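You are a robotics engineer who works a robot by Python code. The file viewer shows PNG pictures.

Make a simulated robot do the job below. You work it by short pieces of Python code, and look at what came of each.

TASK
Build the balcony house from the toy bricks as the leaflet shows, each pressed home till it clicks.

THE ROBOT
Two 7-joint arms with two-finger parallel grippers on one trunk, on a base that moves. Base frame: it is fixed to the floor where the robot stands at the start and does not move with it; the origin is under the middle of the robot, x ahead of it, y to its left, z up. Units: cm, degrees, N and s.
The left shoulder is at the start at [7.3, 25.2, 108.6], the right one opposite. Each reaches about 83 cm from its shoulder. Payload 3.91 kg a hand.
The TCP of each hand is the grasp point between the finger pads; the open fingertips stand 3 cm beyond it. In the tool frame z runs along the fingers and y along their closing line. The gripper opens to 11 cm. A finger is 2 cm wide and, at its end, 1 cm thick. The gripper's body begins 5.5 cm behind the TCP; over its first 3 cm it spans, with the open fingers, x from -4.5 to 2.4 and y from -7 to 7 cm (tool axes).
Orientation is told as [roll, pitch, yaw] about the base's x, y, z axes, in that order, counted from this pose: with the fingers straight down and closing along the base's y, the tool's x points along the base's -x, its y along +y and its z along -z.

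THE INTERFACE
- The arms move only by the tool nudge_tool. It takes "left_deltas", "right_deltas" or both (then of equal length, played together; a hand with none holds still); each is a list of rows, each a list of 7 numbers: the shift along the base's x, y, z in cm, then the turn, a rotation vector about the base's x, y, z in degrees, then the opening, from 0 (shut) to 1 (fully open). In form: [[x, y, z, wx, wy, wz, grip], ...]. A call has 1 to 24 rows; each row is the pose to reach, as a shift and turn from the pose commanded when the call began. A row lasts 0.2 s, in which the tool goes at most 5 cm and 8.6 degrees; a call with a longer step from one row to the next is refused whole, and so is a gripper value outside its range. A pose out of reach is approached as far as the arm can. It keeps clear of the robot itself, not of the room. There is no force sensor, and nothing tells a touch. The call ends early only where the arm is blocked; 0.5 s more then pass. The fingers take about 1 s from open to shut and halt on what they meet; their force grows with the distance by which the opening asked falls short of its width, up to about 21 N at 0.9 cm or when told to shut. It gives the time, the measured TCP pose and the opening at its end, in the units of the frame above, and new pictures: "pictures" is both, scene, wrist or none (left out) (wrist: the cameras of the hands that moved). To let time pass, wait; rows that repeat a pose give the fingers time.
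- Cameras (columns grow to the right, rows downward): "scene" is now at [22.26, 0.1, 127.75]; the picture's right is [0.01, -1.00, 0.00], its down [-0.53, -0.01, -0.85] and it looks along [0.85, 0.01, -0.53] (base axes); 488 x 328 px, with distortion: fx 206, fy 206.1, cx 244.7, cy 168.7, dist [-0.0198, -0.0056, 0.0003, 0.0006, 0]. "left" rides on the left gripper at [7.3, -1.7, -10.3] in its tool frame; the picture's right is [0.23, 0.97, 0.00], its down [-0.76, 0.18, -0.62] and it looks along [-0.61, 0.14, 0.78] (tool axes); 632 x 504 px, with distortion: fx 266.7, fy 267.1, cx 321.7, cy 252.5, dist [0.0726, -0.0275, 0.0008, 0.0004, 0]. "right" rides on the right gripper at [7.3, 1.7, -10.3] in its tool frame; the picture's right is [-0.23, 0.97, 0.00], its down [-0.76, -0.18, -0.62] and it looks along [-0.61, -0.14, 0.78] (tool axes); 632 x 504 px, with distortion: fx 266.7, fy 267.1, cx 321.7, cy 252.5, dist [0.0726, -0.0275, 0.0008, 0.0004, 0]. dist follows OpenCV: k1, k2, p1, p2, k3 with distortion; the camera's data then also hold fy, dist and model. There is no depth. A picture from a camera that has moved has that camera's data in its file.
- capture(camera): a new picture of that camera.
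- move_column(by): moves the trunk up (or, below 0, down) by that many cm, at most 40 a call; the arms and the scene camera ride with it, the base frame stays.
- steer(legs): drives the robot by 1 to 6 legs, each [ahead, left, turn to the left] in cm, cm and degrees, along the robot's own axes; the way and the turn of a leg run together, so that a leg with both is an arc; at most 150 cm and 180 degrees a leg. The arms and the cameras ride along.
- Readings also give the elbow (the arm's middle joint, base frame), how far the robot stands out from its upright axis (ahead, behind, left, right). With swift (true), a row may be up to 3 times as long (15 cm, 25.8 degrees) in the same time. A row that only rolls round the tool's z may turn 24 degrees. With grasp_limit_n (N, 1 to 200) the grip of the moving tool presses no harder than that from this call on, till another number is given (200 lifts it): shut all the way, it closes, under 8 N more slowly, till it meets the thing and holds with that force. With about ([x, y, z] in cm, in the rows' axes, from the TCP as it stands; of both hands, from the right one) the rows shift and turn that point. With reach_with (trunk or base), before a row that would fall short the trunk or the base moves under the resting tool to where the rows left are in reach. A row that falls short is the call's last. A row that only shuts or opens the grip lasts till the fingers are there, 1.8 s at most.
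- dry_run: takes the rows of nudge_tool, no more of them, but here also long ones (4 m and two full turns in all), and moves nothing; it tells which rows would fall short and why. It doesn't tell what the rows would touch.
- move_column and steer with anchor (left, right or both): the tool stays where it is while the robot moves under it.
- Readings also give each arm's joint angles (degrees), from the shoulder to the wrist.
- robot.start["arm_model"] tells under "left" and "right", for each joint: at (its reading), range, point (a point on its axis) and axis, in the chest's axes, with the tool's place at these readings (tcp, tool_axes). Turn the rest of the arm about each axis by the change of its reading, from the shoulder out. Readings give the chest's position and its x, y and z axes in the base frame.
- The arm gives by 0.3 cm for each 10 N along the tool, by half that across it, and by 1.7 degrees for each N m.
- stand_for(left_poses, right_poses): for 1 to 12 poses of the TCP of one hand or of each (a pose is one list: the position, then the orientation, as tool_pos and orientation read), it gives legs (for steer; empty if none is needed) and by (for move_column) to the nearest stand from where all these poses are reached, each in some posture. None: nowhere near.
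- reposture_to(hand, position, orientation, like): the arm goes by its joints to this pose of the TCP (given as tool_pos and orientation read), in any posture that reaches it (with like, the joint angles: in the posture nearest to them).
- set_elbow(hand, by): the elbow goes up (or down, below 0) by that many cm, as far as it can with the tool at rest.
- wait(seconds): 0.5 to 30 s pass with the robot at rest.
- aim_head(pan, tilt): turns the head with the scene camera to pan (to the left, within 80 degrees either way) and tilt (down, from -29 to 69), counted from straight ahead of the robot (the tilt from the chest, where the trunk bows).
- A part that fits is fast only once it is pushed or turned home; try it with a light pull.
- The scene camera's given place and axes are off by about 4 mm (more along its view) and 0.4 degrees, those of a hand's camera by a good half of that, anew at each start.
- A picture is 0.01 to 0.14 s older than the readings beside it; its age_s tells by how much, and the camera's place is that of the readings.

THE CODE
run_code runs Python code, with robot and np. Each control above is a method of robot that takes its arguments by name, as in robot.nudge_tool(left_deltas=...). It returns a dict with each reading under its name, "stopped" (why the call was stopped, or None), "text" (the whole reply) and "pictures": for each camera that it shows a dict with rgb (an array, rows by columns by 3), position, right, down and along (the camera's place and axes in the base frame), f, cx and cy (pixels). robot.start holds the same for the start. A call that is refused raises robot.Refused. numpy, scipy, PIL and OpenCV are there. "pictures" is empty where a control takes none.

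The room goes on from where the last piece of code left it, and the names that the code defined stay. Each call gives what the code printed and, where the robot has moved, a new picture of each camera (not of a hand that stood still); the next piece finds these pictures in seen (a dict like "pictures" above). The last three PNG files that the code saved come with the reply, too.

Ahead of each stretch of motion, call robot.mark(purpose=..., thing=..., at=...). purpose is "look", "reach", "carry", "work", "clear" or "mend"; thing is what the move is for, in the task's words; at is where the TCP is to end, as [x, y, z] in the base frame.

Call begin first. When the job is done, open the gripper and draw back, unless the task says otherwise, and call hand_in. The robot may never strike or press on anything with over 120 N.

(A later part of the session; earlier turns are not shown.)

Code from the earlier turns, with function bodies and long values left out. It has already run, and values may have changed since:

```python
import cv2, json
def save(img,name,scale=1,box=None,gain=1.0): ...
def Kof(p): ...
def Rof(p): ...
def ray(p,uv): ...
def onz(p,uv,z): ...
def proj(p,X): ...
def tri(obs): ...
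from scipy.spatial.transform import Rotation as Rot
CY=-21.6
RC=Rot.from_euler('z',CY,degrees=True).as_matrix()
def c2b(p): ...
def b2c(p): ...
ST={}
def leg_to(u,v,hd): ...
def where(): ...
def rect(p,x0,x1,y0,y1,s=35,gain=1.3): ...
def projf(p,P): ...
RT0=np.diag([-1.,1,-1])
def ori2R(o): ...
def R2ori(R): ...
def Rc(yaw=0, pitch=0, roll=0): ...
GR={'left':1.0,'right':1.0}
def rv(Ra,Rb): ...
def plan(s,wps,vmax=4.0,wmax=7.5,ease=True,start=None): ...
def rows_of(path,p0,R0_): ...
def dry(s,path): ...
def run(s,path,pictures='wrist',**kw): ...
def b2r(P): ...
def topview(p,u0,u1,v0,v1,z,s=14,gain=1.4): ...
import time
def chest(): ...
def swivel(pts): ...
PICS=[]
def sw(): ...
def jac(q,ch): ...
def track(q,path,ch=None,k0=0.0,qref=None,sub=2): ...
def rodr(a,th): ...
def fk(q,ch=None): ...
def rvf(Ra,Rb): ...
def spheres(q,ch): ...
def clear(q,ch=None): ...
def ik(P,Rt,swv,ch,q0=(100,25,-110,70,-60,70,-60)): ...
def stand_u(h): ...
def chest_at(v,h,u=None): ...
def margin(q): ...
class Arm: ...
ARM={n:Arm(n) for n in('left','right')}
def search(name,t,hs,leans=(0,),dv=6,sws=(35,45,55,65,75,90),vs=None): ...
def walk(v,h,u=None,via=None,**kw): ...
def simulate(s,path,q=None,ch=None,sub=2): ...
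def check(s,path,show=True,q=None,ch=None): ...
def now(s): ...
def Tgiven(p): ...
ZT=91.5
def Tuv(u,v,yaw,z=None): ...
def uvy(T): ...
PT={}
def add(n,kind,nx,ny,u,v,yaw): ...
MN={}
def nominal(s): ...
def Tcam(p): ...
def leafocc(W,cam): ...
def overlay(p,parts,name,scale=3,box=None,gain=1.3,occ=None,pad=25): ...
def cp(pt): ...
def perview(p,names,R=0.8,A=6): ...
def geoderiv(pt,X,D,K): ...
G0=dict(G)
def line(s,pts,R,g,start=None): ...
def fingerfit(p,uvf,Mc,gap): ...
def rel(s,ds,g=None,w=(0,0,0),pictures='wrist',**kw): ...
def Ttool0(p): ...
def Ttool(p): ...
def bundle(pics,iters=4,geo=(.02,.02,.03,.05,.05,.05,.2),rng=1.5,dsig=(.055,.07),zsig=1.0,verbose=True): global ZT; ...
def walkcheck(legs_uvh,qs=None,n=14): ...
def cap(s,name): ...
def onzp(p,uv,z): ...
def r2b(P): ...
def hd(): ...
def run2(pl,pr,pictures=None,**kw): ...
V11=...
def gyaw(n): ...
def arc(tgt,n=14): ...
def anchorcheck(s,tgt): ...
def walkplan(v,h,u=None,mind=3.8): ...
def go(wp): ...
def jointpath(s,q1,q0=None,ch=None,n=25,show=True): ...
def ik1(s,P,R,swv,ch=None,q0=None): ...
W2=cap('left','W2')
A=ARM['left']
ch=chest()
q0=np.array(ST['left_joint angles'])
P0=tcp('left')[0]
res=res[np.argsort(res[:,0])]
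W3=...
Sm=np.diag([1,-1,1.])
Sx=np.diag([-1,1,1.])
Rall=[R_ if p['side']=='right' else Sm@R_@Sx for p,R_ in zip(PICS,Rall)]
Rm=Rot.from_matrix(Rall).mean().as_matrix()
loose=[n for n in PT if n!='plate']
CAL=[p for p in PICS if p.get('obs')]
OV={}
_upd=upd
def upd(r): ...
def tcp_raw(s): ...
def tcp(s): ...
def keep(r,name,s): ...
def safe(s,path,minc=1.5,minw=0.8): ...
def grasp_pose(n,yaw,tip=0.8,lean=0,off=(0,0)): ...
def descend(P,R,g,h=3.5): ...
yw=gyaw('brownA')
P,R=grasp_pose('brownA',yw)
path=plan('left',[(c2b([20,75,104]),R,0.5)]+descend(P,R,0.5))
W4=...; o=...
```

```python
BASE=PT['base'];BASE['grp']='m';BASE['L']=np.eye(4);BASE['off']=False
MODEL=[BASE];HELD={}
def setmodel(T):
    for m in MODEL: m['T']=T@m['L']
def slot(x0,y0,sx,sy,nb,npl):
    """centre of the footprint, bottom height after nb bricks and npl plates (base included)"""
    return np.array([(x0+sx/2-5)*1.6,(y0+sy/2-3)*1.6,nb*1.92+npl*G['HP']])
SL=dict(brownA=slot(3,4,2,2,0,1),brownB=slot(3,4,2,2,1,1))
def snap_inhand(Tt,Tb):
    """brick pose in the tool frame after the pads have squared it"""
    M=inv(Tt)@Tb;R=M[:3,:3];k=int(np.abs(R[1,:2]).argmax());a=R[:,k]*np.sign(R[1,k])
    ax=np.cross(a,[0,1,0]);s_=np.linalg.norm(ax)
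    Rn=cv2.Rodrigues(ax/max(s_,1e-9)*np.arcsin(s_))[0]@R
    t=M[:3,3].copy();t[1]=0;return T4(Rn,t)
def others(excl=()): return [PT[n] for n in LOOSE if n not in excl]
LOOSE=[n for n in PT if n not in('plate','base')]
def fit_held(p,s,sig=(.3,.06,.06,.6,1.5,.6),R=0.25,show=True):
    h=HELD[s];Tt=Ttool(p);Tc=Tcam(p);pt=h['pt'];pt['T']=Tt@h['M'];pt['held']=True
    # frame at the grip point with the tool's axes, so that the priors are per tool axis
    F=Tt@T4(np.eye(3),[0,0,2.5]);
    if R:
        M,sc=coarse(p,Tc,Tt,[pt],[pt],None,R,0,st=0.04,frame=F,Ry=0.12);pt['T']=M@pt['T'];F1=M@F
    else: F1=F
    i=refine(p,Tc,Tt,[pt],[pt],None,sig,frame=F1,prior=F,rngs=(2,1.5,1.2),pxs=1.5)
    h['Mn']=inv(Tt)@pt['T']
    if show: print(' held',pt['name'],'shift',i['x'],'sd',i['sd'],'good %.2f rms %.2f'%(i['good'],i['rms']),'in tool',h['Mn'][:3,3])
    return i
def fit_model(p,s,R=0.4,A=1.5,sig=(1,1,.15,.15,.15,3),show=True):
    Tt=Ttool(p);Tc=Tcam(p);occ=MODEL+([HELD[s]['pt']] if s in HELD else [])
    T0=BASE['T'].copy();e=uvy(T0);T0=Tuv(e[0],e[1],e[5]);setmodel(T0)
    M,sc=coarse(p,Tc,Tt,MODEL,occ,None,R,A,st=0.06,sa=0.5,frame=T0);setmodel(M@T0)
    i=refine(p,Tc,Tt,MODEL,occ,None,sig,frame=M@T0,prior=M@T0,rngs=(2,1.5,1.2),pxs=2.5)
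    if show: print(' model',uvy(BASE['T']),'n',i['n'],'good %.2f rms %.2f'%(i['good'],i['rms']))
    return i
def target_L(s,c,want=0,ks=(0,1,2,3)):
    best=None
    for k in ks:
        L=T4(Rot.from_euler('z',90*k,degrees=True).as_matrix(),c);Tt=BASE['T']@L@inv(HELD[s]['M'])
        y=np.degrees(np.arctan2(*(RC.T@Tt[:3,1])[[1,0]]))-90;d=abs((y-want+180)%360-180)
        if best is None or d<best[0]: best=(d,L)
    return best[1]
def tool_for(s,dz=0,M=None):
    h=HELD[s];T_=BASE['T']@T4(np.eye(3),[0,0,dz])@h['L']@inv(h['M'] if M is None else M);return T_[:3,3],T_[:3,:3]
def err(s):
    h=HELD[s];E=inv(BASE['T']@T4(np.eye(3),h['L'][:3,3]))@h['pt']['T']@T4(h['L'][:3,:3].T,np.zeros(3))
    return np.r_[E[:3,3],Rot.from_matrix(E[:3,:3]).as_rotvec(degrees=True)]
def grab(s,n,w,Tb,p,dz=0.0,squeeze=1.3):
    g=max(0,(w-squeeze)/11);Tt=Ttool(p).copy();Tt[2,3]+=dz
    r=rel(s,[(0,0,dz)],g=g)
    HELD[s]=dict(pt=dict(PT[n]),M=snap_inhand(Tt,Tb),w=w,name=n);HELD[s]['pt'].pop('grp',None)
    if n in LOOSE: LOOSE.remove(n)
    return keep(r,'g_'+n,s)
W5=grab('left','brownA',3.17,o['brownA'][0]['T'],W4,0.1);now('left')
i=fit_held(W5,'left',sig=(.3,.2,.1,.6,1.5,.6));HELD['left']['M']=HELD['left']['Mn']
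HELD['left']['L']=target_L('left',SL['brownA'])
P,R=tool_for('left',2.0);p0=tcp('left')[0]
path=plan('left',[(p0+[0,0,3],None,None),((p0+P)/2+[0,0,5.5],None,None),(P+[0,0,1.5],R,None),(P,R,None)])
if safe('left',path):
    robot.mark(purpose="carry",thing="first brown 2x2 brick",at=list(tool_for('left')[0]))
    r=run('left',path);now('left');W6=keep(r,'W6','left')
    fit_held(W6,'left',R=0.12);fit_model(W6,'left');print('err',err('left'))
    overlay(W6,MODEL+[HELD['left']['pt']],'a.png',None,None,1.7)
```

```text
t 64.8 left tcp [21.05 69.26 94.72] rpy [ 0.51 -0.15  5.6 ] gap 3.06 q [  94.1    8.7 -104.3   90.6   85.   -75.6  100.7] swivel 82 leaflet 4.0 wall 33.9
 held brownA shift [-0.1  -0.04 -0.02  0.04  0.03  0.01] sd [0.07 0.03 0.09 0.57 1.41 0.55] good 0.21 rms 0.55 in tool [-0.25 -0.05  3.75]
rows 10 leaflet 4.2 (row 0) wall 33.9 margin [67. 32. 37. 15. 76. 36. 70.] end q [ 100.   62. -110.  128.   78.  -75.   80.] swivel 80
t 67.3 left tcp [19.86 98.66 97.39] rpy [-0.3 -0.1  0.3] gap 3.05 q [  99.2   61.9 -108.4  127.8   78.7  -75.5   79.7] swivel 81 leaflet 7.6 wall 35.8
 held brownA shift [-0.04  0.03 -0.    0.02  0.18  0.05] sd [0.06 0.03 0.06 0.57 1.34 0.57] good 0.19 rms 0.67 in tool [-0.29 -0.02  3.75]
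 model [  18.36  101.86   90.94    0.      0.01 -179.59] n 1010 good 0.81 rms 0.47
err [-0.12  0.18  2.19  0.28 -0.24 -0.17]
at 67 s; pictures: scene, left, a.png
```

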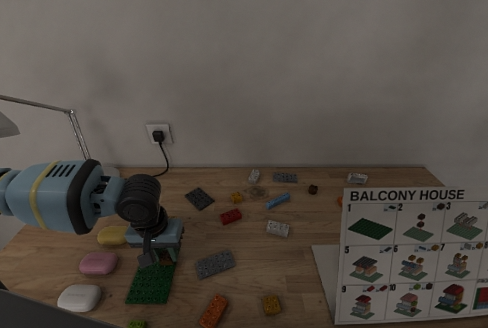

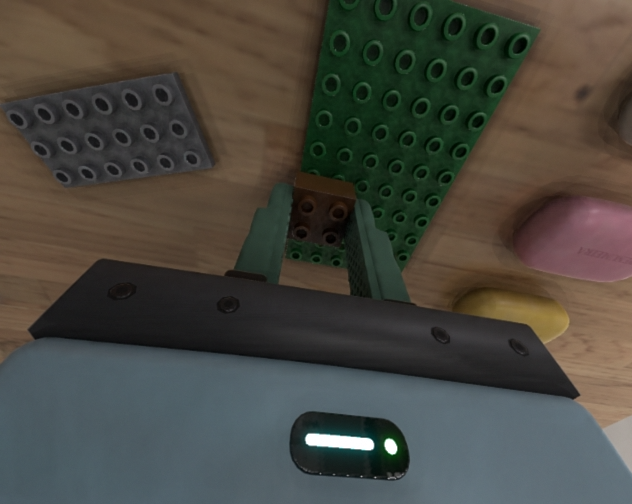

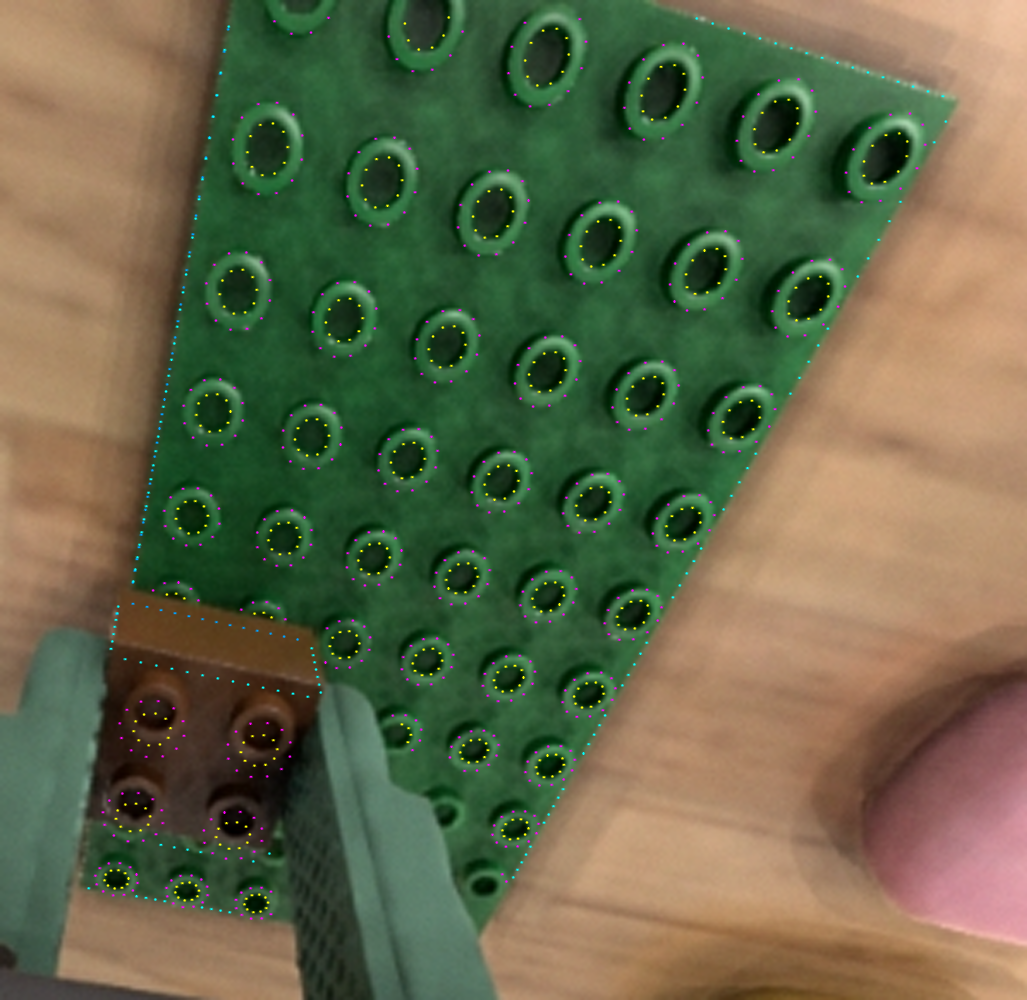

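```python
def fit_held(p,s,sig=(.3,.06,.06,.6,1.5,.6),R=0.25,show=True):
    h=HELD[s];Tt=Ttool(p);Tc=Tcam(p);pt=h['pt'];pt['T']=Tt@h['M'];pt['held']=True
    F=Tt@T4(RT0,[0,0,2.5])
    if R:
        M,sc=coarse(p,Tc,Tt,[pt],[pt],None,R,0,st=0.04,frame=F,Ry=0.16);pt['T']=M@pt['T'];F1=M@F
    else: F1=F
    i=refine(p,Tc,Tt,[pt],[pt],None,sig,frame=F1,prior=F,rngs=(2,1.5,1.2),pxs=1.5)
    h['Mn']=inv(Tt)@pt['T']
    if show: print(' held',pt['name'],'shift',i['x'],'sd',i['sd'],'good %.2f rms %.2f'%(i['good'],i['rms']),'in tool',h['Mn'][:3,3])
    return i
Tt=Ttool(W4).copy();Tt[2,3]+=0.1;HELD['left']['M']=snap_inhand(Tt,o['brownA'][0]['T'])
for p in(W5,W6):
    for sz in(.06,.5): fit_held(p,'left',sig=(.3,.2,sz,.6,1.5,.6))
fit_held(W6,'left',sig=(.3,.2,.06,.6,1.5,.6));fit_model(W6,'left');print('err',err('left'))
overlay(W6,MODEL+[HELD['left']['pt']],'a.png',8,(260,140,400,280),1.9)
```

```text
held brownA shift [-0.08 -0.04 -0.02 -0.13 -0.28  0.12] sd [0.03 0.02 0.05 0.55 0.89 0.49] good 0.69 rms 0.54 in tool [-0.08 -0.04  3.79]
 held brownA shift [-0.01 -0.01 -0.13 -0.1   0.18  0.11] sd [0.06 0.02 0.1  0.54 0.85 0.49] good 0.73 rms 0.50 in tool [-0.14 -0.02  3.9 ]
 held brownA shift [-0.07 -0.02 -0.02 -0.02 -0.39  0.04] sd [0.03 0.02 0.05 0.55 0.92 0.5 ] good 0.71 rms 0.58 in tool [-0.09 -0.02  3.79]
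 held brownA shift [ 0.    0.   -0.16 -0.03  0.19  0.05] sd [0.06 0.02 0.11 0.55 0.91 0.49] good 0.67 rms 0.50 in tool [-0.15  0.    3.93]
 held brownA shift [-0.07 -0.02 -0.02 -0.02 -0.39  0.04] sd [0.03 0.02 0.05 0.55 0.92 0.5 ] good 0.71 rms 0.58 in tool [-0.09 -0.02  3.79]
 model [  18.36  101.86   90.95    0.      0.01 -179.58] n 1005 good 0.81 rms 0.46
err [ 0.09  0.18  2.15  0.24  0.36 -0.07]
at 67 s; pictures: a.png
```

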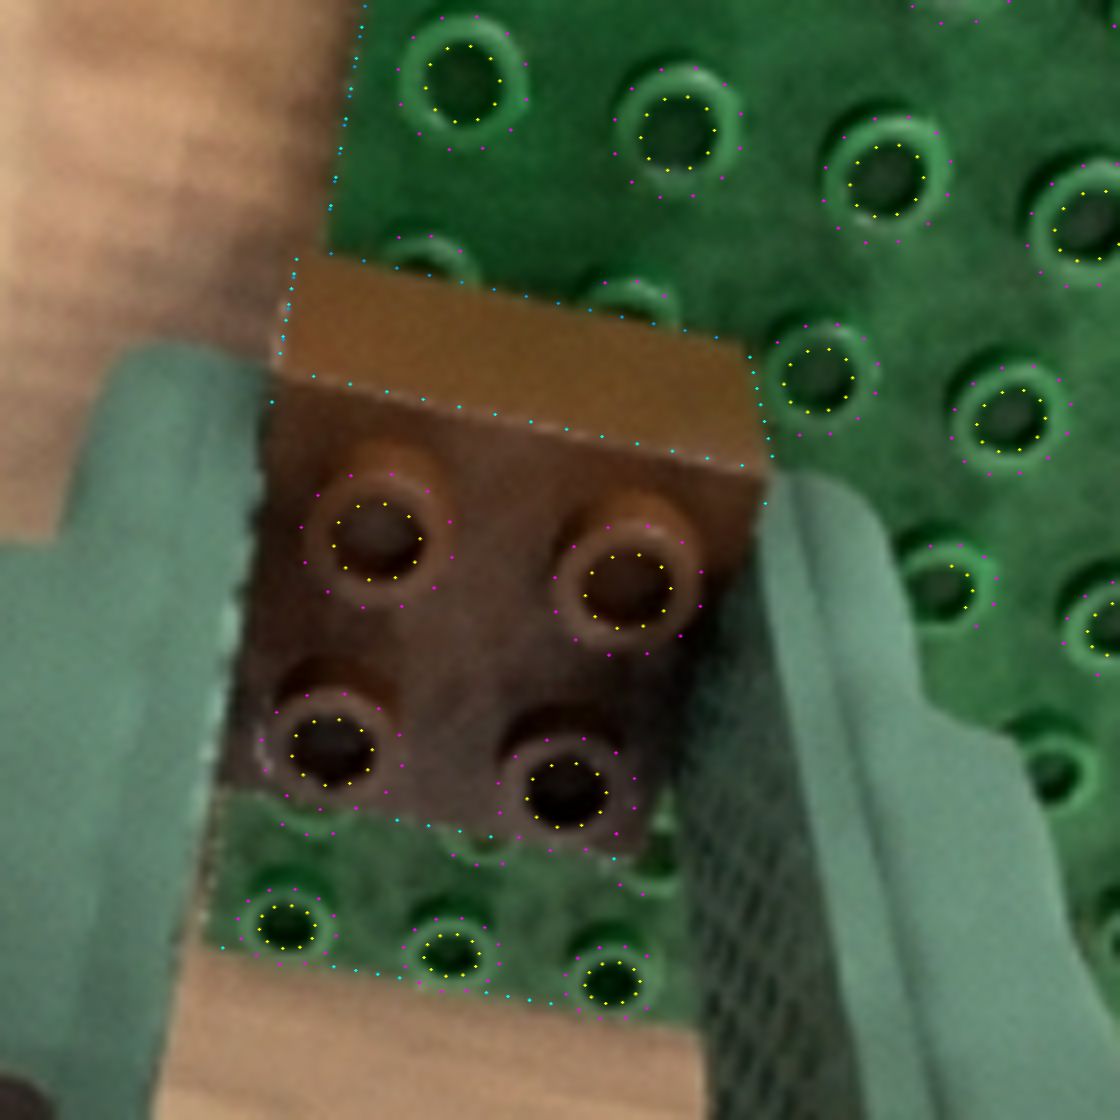

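```python
def go_dz(s,dzs,name,M=None,show=True,**kw):
    path=[(*tool_for(s,dz,M),GR[s]) for dz in dzs]
    r=run(s,path,**kw);p=keep(r,name,s)
    return p
def look(p,s,sig=(.15,.1,.08,.4,.8,.4),R=0.12,img='a.png',Rm=0.3):
    fit_held(p,s,sig=sig,R=R);fit_model(p,s,R=Rm,A=1.0);e=err(s);print(' err',e)
    if img:
        c=pcam(p,ap(inv(Tcam(p)),HELD[s]['pt']['T'][:3,3][None]))[0].astype(int)
        overlay(p,MODEL+[HELD[s]['pt']],img,4.5,(max(0,c[0]-130),max(0,c[1]-130),c[0]+130,c[1]+90),1.7)
    return e
fit_held(W6,'left',sig=(.3,.2,.12,.3,.6,.3));HELD['left']['M']=HELD['left']['Mn'];fit_model(W6,'left');print(err('left'))
W7=go_dz('left',[1.1,0.62],'W7');now('left');e=look(W7,'left')
```

```text
held brownA shift [-0.05 -0.01 -0.07 -0.01 -0.02  0.01] sd [0.05 0.02 0.08 0.29 0.53 0.28] good 0.70 rms 0.55 in tool [-0.11 -0.01  3.84]
 model [  18.36  101.86   90.95    0.      0.01 -179.58] n 1005 good 0.81 rms 0.46
[ 0.07  0.17  2.1   0.22 -0.01 -0.09]
t 68.0 left tcp [19.88 98.81 95.85] rpy [-0.14 -0.03  0.46] gap 3.05 q [  99.5   61.4 -111.3  126.8   77.1  -73.1   79.7] swivel 79 leaflet 7.5 wall 35.7
 held brownA shift [-0.01 -0.01  0.   -0.05 -0.19  0.06] sd [0.04 0.02 0.06 0.38 0.66 0.36] good 0.70 rms 0.56 in tool [-0.1  -0.02  3.83]
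 model [  18.27  101.8    91.04   -0.      0.   -179.47] n 968 good 0.79 rms 0.50
 err [-0.09 -0.17  0.48  0.2   0.11  0.  ]
at 68 s; pictures: scene, left, a.png
```

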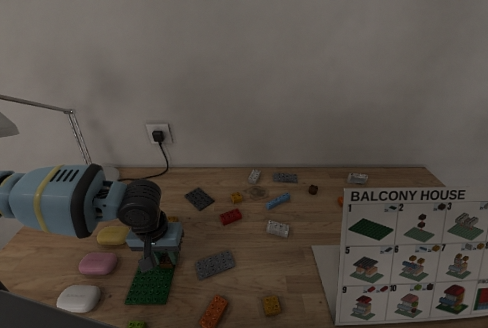

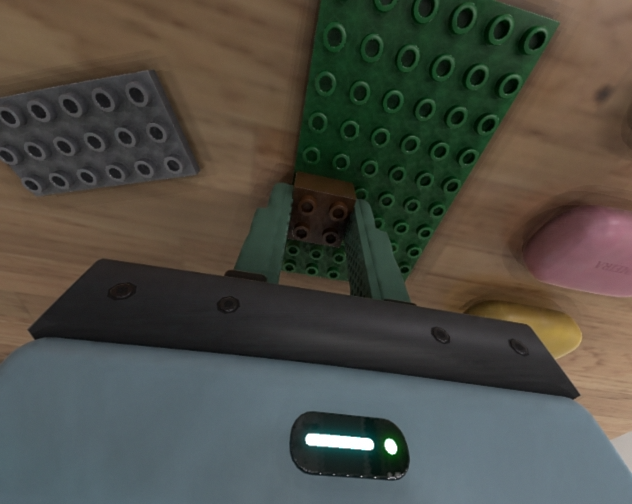

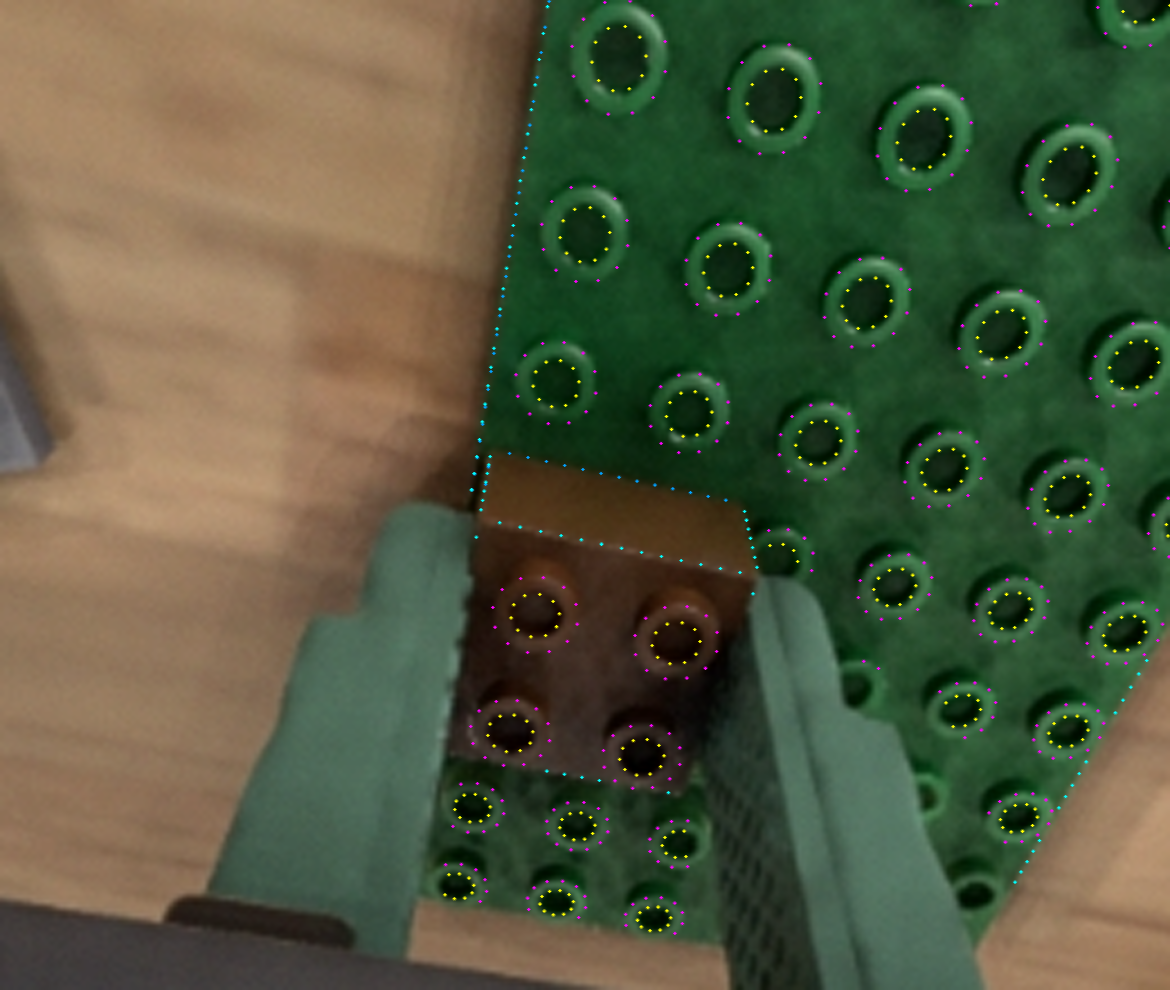

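```python
print(W6['age_s'],W7['age_s'])
W7b=cap('left','W7b');print(W7b['position'],W7['position'],np.abs(W7b['rgb'].astype(int)-W7['rgb']).mean());e=look(W7b,'left',img=None)
r=upd(robot.wait(seconds=0.5));now('left');W7c=cap('left','W7c');print(W7c['position']);e=look(W7c,'left',img=None)
```

```text
0.099 0.101
[ 91.08  82.61 106.06] [ 91.08  82.61 106.06] 0.8610912279820507
 held brownA shift [-0.01 -0.01  0.01 -0.05 -0.2   0.06] sd [0.04 0.02 0.06 0.38 0.66 0.36] good 0.72 rms 0.56 in tool [-0.1  -0.02  3.83]
 model [  18.27  101.8    91.04   -0.01   -0.   -179.45] n 968 good 0.80 rms 0.49
 err [-0.09 -0.17  0.48  0.2   0.13 -0.01]
t 68.5 left tcp [19.94 98.83 95.94] rpy [-0.2  0.   0.3] gap 3.05 q [  99.5   61.4 -111.3  126.8   77.2  -73.1   79.6] swivel 79 leaflet 7.5 wall 35.7
[ 91.09  82.6  106.07]
 held brownA shift [-0.01 -0.02  0.01 -0.05 -0.23  0.06] sd [0.04 0.02 0.06 0.38 0.66 0.36] good 0.72 rms 0.56 in tool [-0.1  -0.02  3.83]
 model [  18.31  101.81   91.07    0.      0.   -179.52] n 957 good 0.81 rms 0.48
 err [-0.06 -0.14  0.45  0.2   0.12 -0.02]
at 68 s; pictures: scene
```

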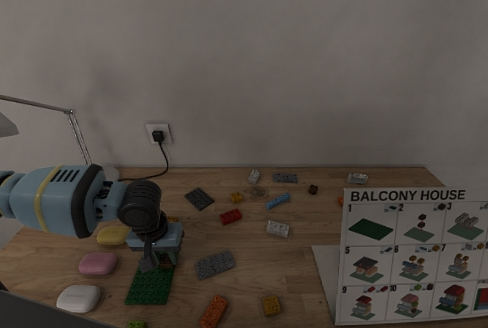

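```python
robot.mark(purpose="work",thing="first brown 2x2 brick",at=list(tool_for('left')[0]))
W8=go_dz('left',[0.55,0.45,0.2,-0.05,-0.3,-0.5,-0.5],'W8');now('left');e=look(W8,'left',sig=(.15,.1,.15,.4,1.5,.4),Rm=0.4)
```

```text
t 69.9 left tcp [19.85 98.7  95.34] rpy [ 0.5  -0.16  0.48] gap 3.05 q [  98.8   60.5 -111.3  126.4   76.4  -73.3   80.3] swivel 79 leaflet 7.5 wall 35.8
 held brownA shift [ 0.01 -0.   -0.02 -0.01 -0.27  0.04] sd [0.05 0.02 0.09 0.38 1.01 0.37] good 0.67 rms 0.60 in tool [-0.12 -0.01  3.85]
 model [  18.32  101.89   90.99   -0.01   -0.   -179.59] n 931 good 0.79 rms 0.49
 err [-0.03 -0.02 -0.01 -0.47  0.33  0.12]
at 70 s; pictures: scene, left, a.png
```

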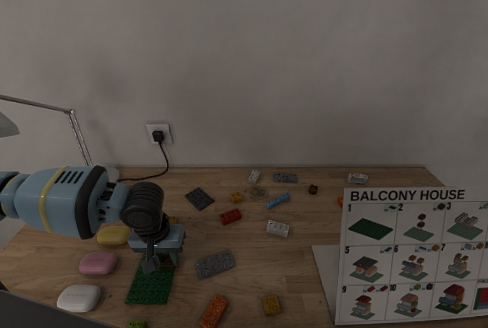

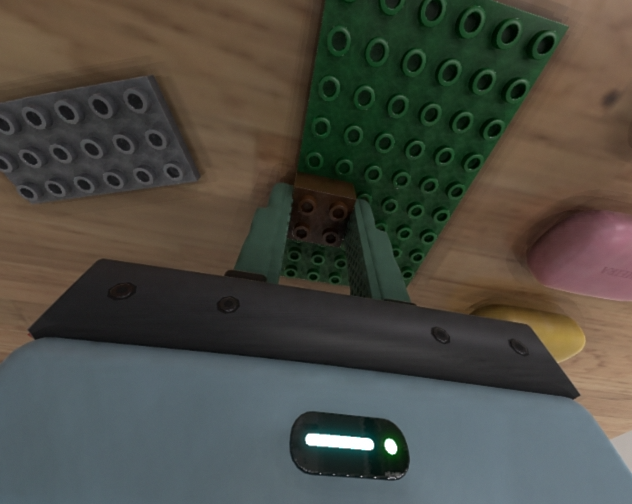

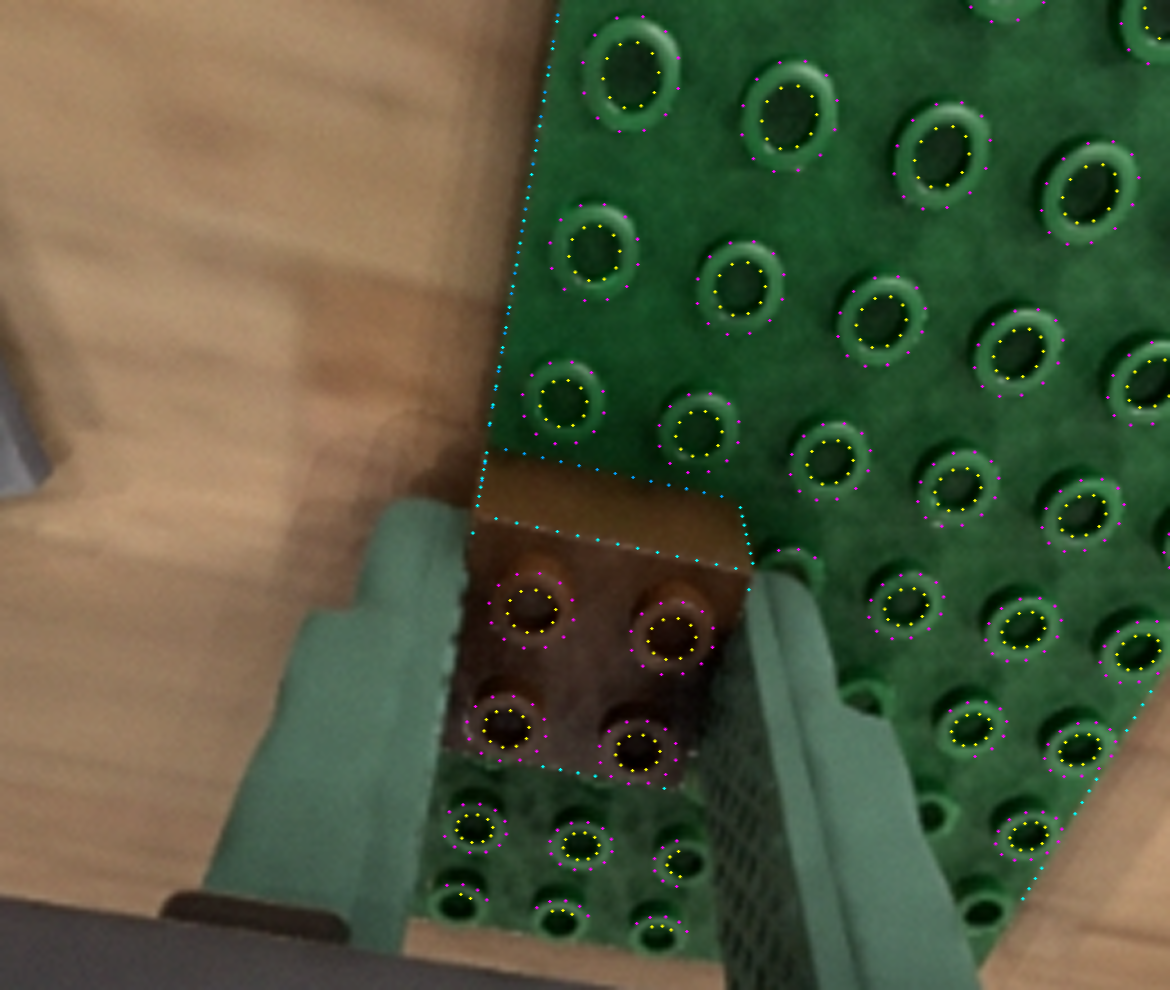

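```python
def seat(p,s,pt=None,L=None,free=(.005,.005,.5,.01,.01,.01)):
    """height of a brick over its seat, with the studs taken to hold it sideways"""
    h=HELD.get(s);pt=cp(h['pt'] if pt is None else pt);L=h['L'] if L is None else L
    F=BASE['T']@T4(np.eye(3),L[:3,3]);best=None
    for z0 in(0,0.2,0.42):
        F1=F@T4(np.eye(3),[0,0,z0]);pt['T']=F1@T4(L[:3,:3],np.zeros(3))
        i=refine(p,Tcam(p),Ttool(p),[pt],[m for m in MODEL if m['name']!=pt['name']]+[pt],None,free,frame=F1,prior=F,rngs=(2,1.5,1.2),pxs=1.5)
        if i and (best is None or i['good']>best['good']+0.02): best=i
    return best
i=seat(W8,'left');print('seat',i['x'],i['sd'][2],i['good'])
r=rel('left',[(0,0,0.45),(0,0,0.8),(0,0,0.85)]);W9=keep(r,'W9','left');now('left')
Tc=Tcam(W9);setmodel(Tc@inv(Tcam(W8))@BASE['T']);T0=BASE['T'].copy()
fit_held(W9,'left',sig=(.15,.1,.15,.4,1.5,.4),R=0.12)
i=refine(W9,Tc,Ttool(W9),MODEL,MODEL+[HELD['left']['pt']],None,(1,1,1,2,2,2),frame=T0,rngs=(4,3,2,1.2),pxs=2.5);print('model moved in the camera by',i['x'],i['good'],uvy(BASE['T']));print(err('left'))
i=seat(W9,'left');print('seat',i['x'],i['sd'][2],i['good'])
```

```text
seat [-0.    0.    0.02  0.    0.    0.  ] 0.03371600641871671 0.6666666666666666
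t 70.7 left tcp [19.79 98.73 95.66] rpy [ 0.36 -0.01  0.5 ] gap 3.05 q [  99.1   61.  -111.   126.9   76.8  -73.6   80.2] swivel 79 leaflet 7.4 wall 35.7
 held brownA shift [-0.01 -0.01  0.01 -0.02 -0.51  0.05] sd [0.05 0.02 0.09 0.38 1.   0.37] good 0.73 rms 0.60 in tool [-0.11 -0.02  3.83]
model moved in the camera by [ 0.    0.    0.   -0.06 -0.01  0.01] 0.7870967741935484 [  18.25  101.9    91.3     0.07   -0.17 -179.56]
[-0.02 -0.02  0.02 -0.4   0.59  0.12]
seat [0.   0.   0.02 0.   0.   0.  ] 0.03405155581380213 0.6594202898550725
at 71 s; pictures: scene, left
```

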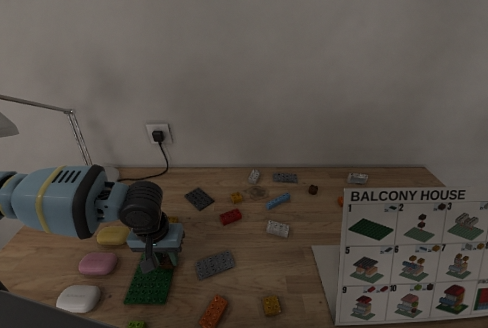

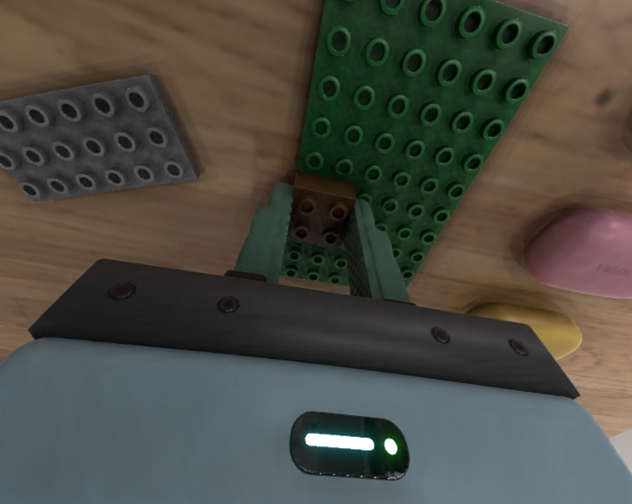

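```python
def commit(s):
    h=HELD.pop(s);pt=h['pt'];pt['L']=h['L'];pt['grp']='m';pt['held']=False;MODEL.append(pt)
    e=uvy(BASE['T']);setmodel(Tuv(e[0],e[1],e[5]));return h
r=rel('left',[(0,0,-0.2),(0,0,-0.35)],pictures=None)
robot.mark(purpose="clear",thing="first brown 2x2 brick",at=list(tcp('left')[0]+[0,0,5]))
r=rel('left',[(0,0,0)],g=4.8/11,pictures=None);h=commit('left');now('left')
HOME=(-18.5,79,-12)
def stand_now():
    x,y,h=ST['robot x, y, heading'];return (*b2c([x,y,0])[:2],h-CY)
def Tstand(st): return T4(Rot.from_euler('z',CY+st[2],degrees=True).as_matrix(),c2b([st[0],st[1],0]))
def farplan(s,n,yaws,hs,vs,zh=(107,),tip=0.8,lean=0,g=0.5,top=8,off=(0,0)):
    A=ARM[s];s0=stand_now();out=[];p0,R0_=tcp(s)
    for h in hs:
        for v in vs:
            st=(stand_u(h)-0.3,v,h);ch=chest_at(v,h,st[0]);Mv=Tstand(s0)@inv(Tstand(st))
            for yw in yaws:
                P,R=grasp_pose(n,yw,tip,lean,off)
                if np.linalg.norm(ch[0]+ch[1]@A.P[1]-(P-19*R[:,2]))>62.5: continue
                for z in zh:
                    Ph=P.copy();Ph[2]=z;pre=(ap(Mv,Ph[None])[0],Mv[:3,:3]@R)
                    pa=plan(s,[(p0+[0,0,4],None,g),(pre[0],pre[1],g)],vmax=8,wmax=15);qs=simulate(s,pa,sub=1);c1=A.clear(qs,*chest())
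                    sw_=np.array([A.clear(qs[-1:],*chest_at(a[1],a[2],a[0])) for a in arc(st,10)])[:,:,0]
                    pb=plan(s,[(P,R,g)],start=(Ph,R));q2=simulate(s,pb,qs[-1],ch,sub=1);c2=A.clear(q2,*ch)
                    mg=min(A.margin(qs).min(),A.margin(q2).min())
                    out.append((min(c1[0].min(),sw_[:,0].min(),c2[0].min()),h,v,yw,z,c1[0].min(),sw_[:,0].min(),c2[0].min(),min(sw_[:,1].min(),c2[1].min()),mg,*q2[-1]))
    out=np.array(out);out=out[out[:,9]>2];out=out[np.argsort(-out[:,0])]
    print('min h v yaw zh | pre walk grasp wall margin | q');print(out[:top].round(1));return out
t0=time.time();y=gyaw('brownB')
o=farplan('left','brownB',[y,y+90,y+180,y-90],(-45,-55,-65,-75),(52,58,64,70,76),top=16);print(time.time()-t0)
```

```text
t 72.0 left tcp [19.87 98.66 95.32] rpy [ 0.5 -0.1  0.4] gap 4.77 q [  98.5   60.8 -111.2  126.7   76.1  -73.2   80.4] swivel 79 leaflet 7.4 wall 35.8
min h v yaw zh | pre walk grasp wall margin | q
[[   3.6  -75.    58.  -143.8  107.     5.6    3.6    4.    18.7   12.6  106.3   95.  -118.6  117.3   79.4  -71.7  -44.7]
 [   3.6  -75.    64.  -143.8  107.     4.8    3.6    4.    16.7   14.2  103.1   83.9 -115.4  109.3   83.2  -70.1  -42.3]
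 [   3.6  -65.    58.  -143.8  107.     5.8    3.6    3.8   18.3   14.3  101.3   77.3 -113.6  108.7   83.5  -69.9  -46.4]
 [   3.5  -75.    70.  -143.8  107.     3.7    3.5    4.    14.7   14.7  100.5   73.6 -112.4   99.5   87.   -69.6  -42.5]
 [   3.5  -65.    64.  -143.8  107.     5.6    3.5    3.9   16.4   14.6   99.3   67.1 -110.9   99.5   86.7  -69.9  -45.9]
 [   3.5  -75.    76.  -143.8  107.     3.7    3.5    4.    12.1   14.9   98.2   63.6 -109.6   87.6   90.6  -70.   -44.9]
 [   3.5  -65.    70.  -143.8  107.     6.7    3.5    3.7   14.1   14.9   97.5   57.1 -108.4   88.2   89.9  -70.6  -47.6]
 [   3.3  -65.    52.  -143.8  107.     6.7    3.6    3.3   20.    13.5  104.    88.  -116.7  116.    80.4  -70.7  -49.3]
 [   3.2  -75.    58.   126.2  107.     5.4    3.2    4.1   14.8   12.4  106.4   95.  -118.7  117.3   79.4  -71.7 -134.7]
 [   3.2  -55.    58.  -143.8  107.     7.6    3.5    3.2   18.2   14.6   98.4   60.9 -109.7   99.3   86.5  -70.3  -49.8]
 [   3.2  -75.    64.   126.2  107.     4.8    3.2    4.3   12.8   14.   103.2   83.9 -115.5  109.3   83.2  -70.  -132.3]
 [   3.1  -75.    70.   126.2  107.     3.7    3.1    4.3   10.8   14.4  100.6   73.6 -112.4   99.5   87.   -69.6 -132.5]
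 [   3.1  -75.    76.   126.2  107.     3.7    3.1    4.1    8.2   14.6   98.1   63.6 -109.4   87.6   90.6  -70.1 -134.9]
 [   3.   -55.    64.  -143.8  107.     7.7    3.5    3.    16.1   14.8   96.9   50.9 -107.5   88.7   89.2  -71.1  -50.7]
 [   3.   -55.    52.  -143.8  107.     6.8    3.6    3.    19.8   14.4  100.    71.  -112.2  107.8   83.8  -70.   -51.1]
 [   2.9  -65.    76.  -143.8  107.     7.7    3.5    2.9   11.3   14.9   95.6   46.6 -106.1   74.2   93.   -71.8  -51.4]]
2.226048231124878
at 72 s; pictures: scene, left
```

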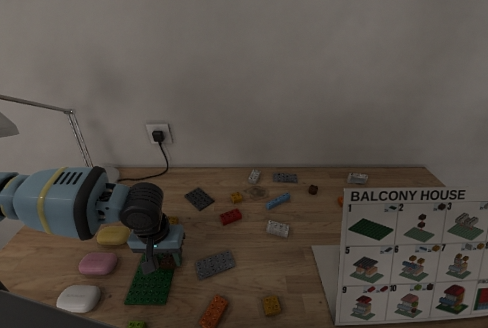

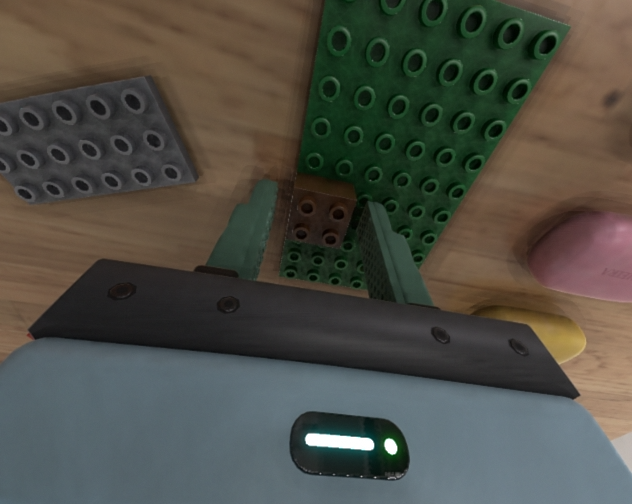

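```python
def far_out(s,n,yw,st,label,g=0.5,tip=0.8,lean=0,hov=(3,0,107),off=(0,0),minc=2.5,rise=4):
    P,R=grasp_pose(n,yw,tip,lean,off);Ph=P+RC@[hov[0],hov[1],0];Ph[2]=hov[2]
    Mv=Tstand(stand_now())@inv(Tstand(st));p0=tcp(s)[0]
    pa=plan(s,[(p0+[0,0,rise],None,None),(ap(Mv,Ph[None])[0],Mv[:3,:3]@R,g)])
    if not safe(s,pa,minc): return False
    robot.mark(purpose="reach",thing=label,at=list(map(float,P)))
    run(s,pa,pictures=None);now(s)
    wp=walkplan(st[1],st[2],st[0]);o=walkcheck(wp)
    if min(o['left'][0],o['right'][0])<minc or min(o['left'][1],o['right'][1])<2: print('walk NOT RUN');return False
    go(wp);now(s);return True
def down_to(s,n,yw,label,g=0.5,tip=0.8,lean=0,via=(),off=(0,0),minc=1.5,minw=0.8,h=3.5):
    P,R=grasp_pose(n,yw,tip,lean,off)
    path=plan(s,list(via)+descend(P,R,g,h))
    if not safe(s,path,minc,minw): return None
    robot.mark(purpose="reach",thing=label,at=list(map(float,P)))
    r=run(s,path);now(s);p=keep(r,'pre_'+n,s)
    pt=cp(PT[n]);Tc=Tcam(p);Tt=Ttool(p);M,sc=coarse(p,Tc,Tt,[pt],[pt],None,0.5,4.5,st=0.06);pt['T']=M@pt['T']
    i=refine(p,Tc,Tt,[pt],[pt],None,[1,1,.05,.05,.05,10],pxs=1.5)
    print(' pre',n,uvy(pt['T'])[[0,1,2,5]],'was',uvy(PT[n]['T'])[[0,1,5]],'good %.2f'%i['good'],'in tool',(inv(Tt)@pt['T'])[:3,3])
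    p['Tb']=pt['T'];p['good']=i['good'];return p
def survey(p,names,R=0.6,A=4.5,upd_=True):
    for n,(pt,i) in perview(p,names,R,A).items():
        d=uvy(pt['T'])-uvy(PT[n]['T']);print('  seen',n,d[[0,1,5]],'good %.2f'%i['good'])
        if i['good']>0.55 and upd_: PT[n]['T']=pt['T']
stF=(stand_u(-65)-0.3,62,-65);yw=gyaw('brownB')-90;print(yw)
if far_out('left','brownB',yw,stF,"second brown 2x2 brick"):
    W10=cap('left','W10');survey(W10,['brownB','orangeB'])
    P,R=grasp_pose('brownB',yw);check('left',plan('left',descend(P,R,0.5)))
```

```text
-143.83293887297773
rows 15 leaflet 3.9 (row 14) wall 23.3 margin [58. 73. 37. 15. 71. 28. 92.] end q [ 112.   74. -105.  102.   93.  -87.  -51.] swivel 86
t 75.7 left tcp [ 31.67 114.45 107.17] rpy [ -0.2   0.2 -90.8] gap 5.44 q [ 109.9   73.6 -102.   101.5   92.7  -88.1  -51.4] swivel 87 leaflet 3.8 wall 23.3
  walk left leaflet 4.4 wall 17.7 legs 3.5 tcp end [ 33.74  43.01 107.31]
  walk right leaflet 16.1 wall 55.0 legs 3.5 tcp end [-48.92  15.46 126.07]
t 79.2 stand [-23.69  62.36] -64.7
t 79.2 left tcp [ 34.49  44.05 107.07] rpy [  -0.3    0.1 -143.3] gap 5.44 q [ 109.9   73.7 -102.   101.6   92.7  -88.2  -51.3] swivel 87 leaflet 7.1 wall 19.4
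  seen brownB [-0.03  0.02  0.41] good 0.87
  seen orangeB [-0.05 -0.01 -0.03] good 0.90
rows 5 leaflet 3.9 (row 4) wall 20.5 margin [ 62.  74.  39.  39.  72.  29. 123.] end q [  98.   69. -108.  103.   85.  -71.  -45.] swivel 77
at 79 s; pictures: scene, right, left
```

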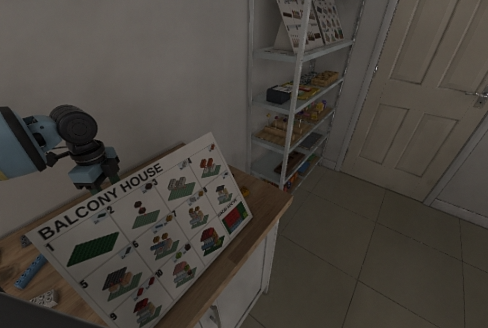

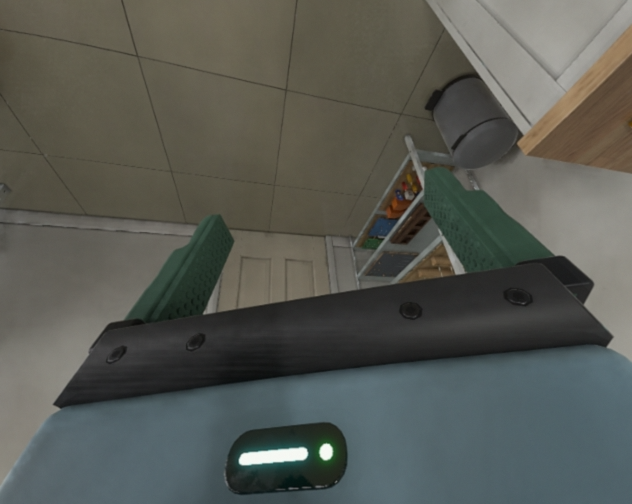

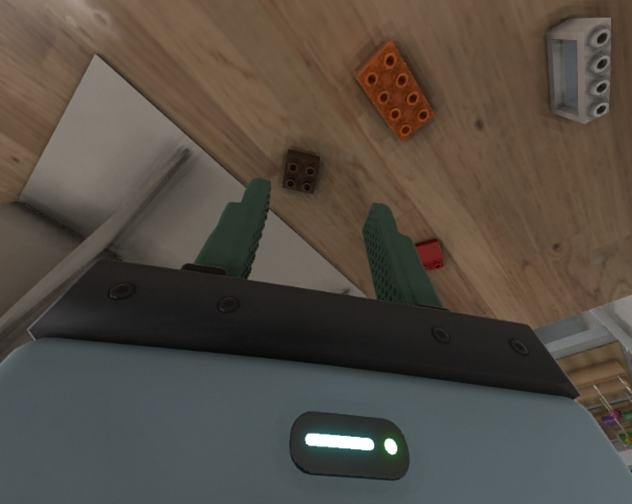

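```python
def take(s,n,w,p,dz=0.0,sig=(.2,.08,.1,.3,.6,.3)):
    pg=grab(s,n,w,p['Tb'],p,dz);print(' gap',ST[s+'_finger_gap'])
    fit_held(pg,s,sig=sig,R=0.2);HELD[s]['M']=HELD[s]['Mn'];return pg
yw=gyaw('brownB')-90
p=down_to('left','brownB',yw,"second brown 2x2 brick")
if p and p['good']>0.5:
    pg=take('left','brownB',3.17,p)
    HELD['left']['L']=target_L('left',SL['brownB'])
    p0,R0_=tcp('left');Ph=p0+RC@[3,-1,0];Ph[2]=107
    path=plan('left',[(p0+[0,0,3.5],None,None),(Ph,None,None)])
    if safe('left',path):
        robot.mark(purpose="carry",thing="second brown 2x2 brick",at=list(tool_for('left')[0]))
        run('left',path,pictures=None);now('left')
        wp=walkplan(76,-15,-19.0);walkcheck(wp)
```

```text
rows 5 leaflet 3.9 (row 4) wall 20.5 margin [ 62.  74.  39.  39.  72.  29. 123.] end q [  98.   69. -108.  103.   85.  -71.  -45.] swivel 77
t 80.6 left tcp [31.23 43.22 94.81] rpy [  -0.2    0.1 -143.3] gap 5.44 q [  97.2   69.4 -108.   102.8   84.9  -71.2  -44.5] swivel 77 leaflet 3.8 wall 22.7
 pre brownB [ 31.12  43.11  90.95 -53.38] was [ 31.11  43.17 -53.42] good 0.76 in tool [-0.1   0.08  3.83]
 gap 3.08
 held brownB shift [ 0.02 -0.03 -0.06  0.01 -0.1  -0.  ] sd [0.04 0.02 0.07 0.29 0.52 0.28] good 0.75 rms 0.42 in tool [-0.12 -0.03  3.89]
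rows 5 leaflet 4.1 (row 0) wall 19.7 margin [ 61.  76.  40.  39.  71.  27. 121.] end q [ 109.   70. -102.   99.   93.  -88.  -51.] swivel 86
t 82.5 left tcp [ 34.09  42.15 107.09] rpy [  -0.2    0.  -143.3] gap 3.07 q [ 108.9   70.6 -101.5   99.1   93.1  -87.6  -50.7] swivel 86 leaflet 6.9 wall 19.6
  walk left leaflet 6.9 wall 17.1 legs 3.9 tcp end [ 34.01 106.91 107.13]
  walk right leaflet 18.3 wall 57.6 legs 3.9 tcp end [  0.86  27.21 126.02]
at 83 s; pictures: scene, left
```

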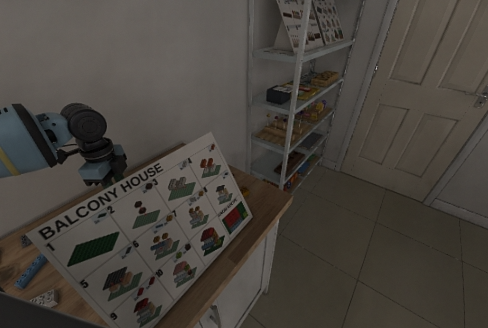

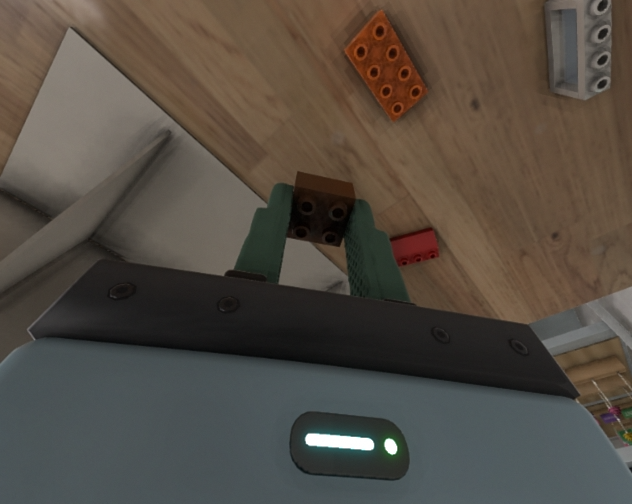

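```python
def hover(s,label,dz=1.2,via=(),up=3.0,minc=2.0,img='a.png',**kw):
    P,R=tool_for(s,dz)
    path=plan(s,list(via)+[(P+[0,0,up],R,None),(P+[0,0,0.45],R,None)])+[(P+[0,0,z],R,GR[s]) for z in(0.12,0,0)]
    if not safe(s,path,minc): return None
    robot.mark(purpose="carry",thing=label,at=list(map(float,tool_for(s)[0])))
    r=run(s,path);now(s);p=keep(r,'hov_'+HELD[s]['name'],s)
    e=look(p,s,img=img,Rm=0.5,**kw);return p
robot.mark(purpose="carry",thing="second brown 2x2 brick",at=list(tool_for('left')[0]))
r=go(wp);S8=r['pictures']['scene']
p=hover('left',"second brown 2x2 brick")
save(S8['rgb'],'b.png',4,(0,40,200,240),1.7)
```

```text
t 85.8 stand [-19.39  75.62] -15.2
rows 18 leaflet 8.5 (row 0) wall 22.0 margin [60. 72. 39. 12. 71. 27. 98.] end q [ 101.   73. -108.  131.   80.  -77.   74.] swivel 82
t 89.5 left tcp [19.82 98.67 98.49] rpy [0.1 0.2 0.3] gap 3.07 q [  99.6   72.7 -107.4  130.1   79.6  -77.4   74.1] swivel 82 leaflet 10.2 wall 35.7
 held brownB shift [ 0.01  0.   -0.01  0.02 -0.03  0.01] sd [0.04 0.02 0.06 0.38 0.66 0.37] good 0.72 rms 0.53 in tool [-0.13 -0.02  3.9 ]
 model [  18.25  101.86   90.99    0.      0.01 -179.71] n 1038 good 0.83 rms 0.44
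 err [-0.03  0.05  1.17 -0.12 -0.01  0.06]
at 90 s; pictures: scene, right, left, a.png, b.png
```

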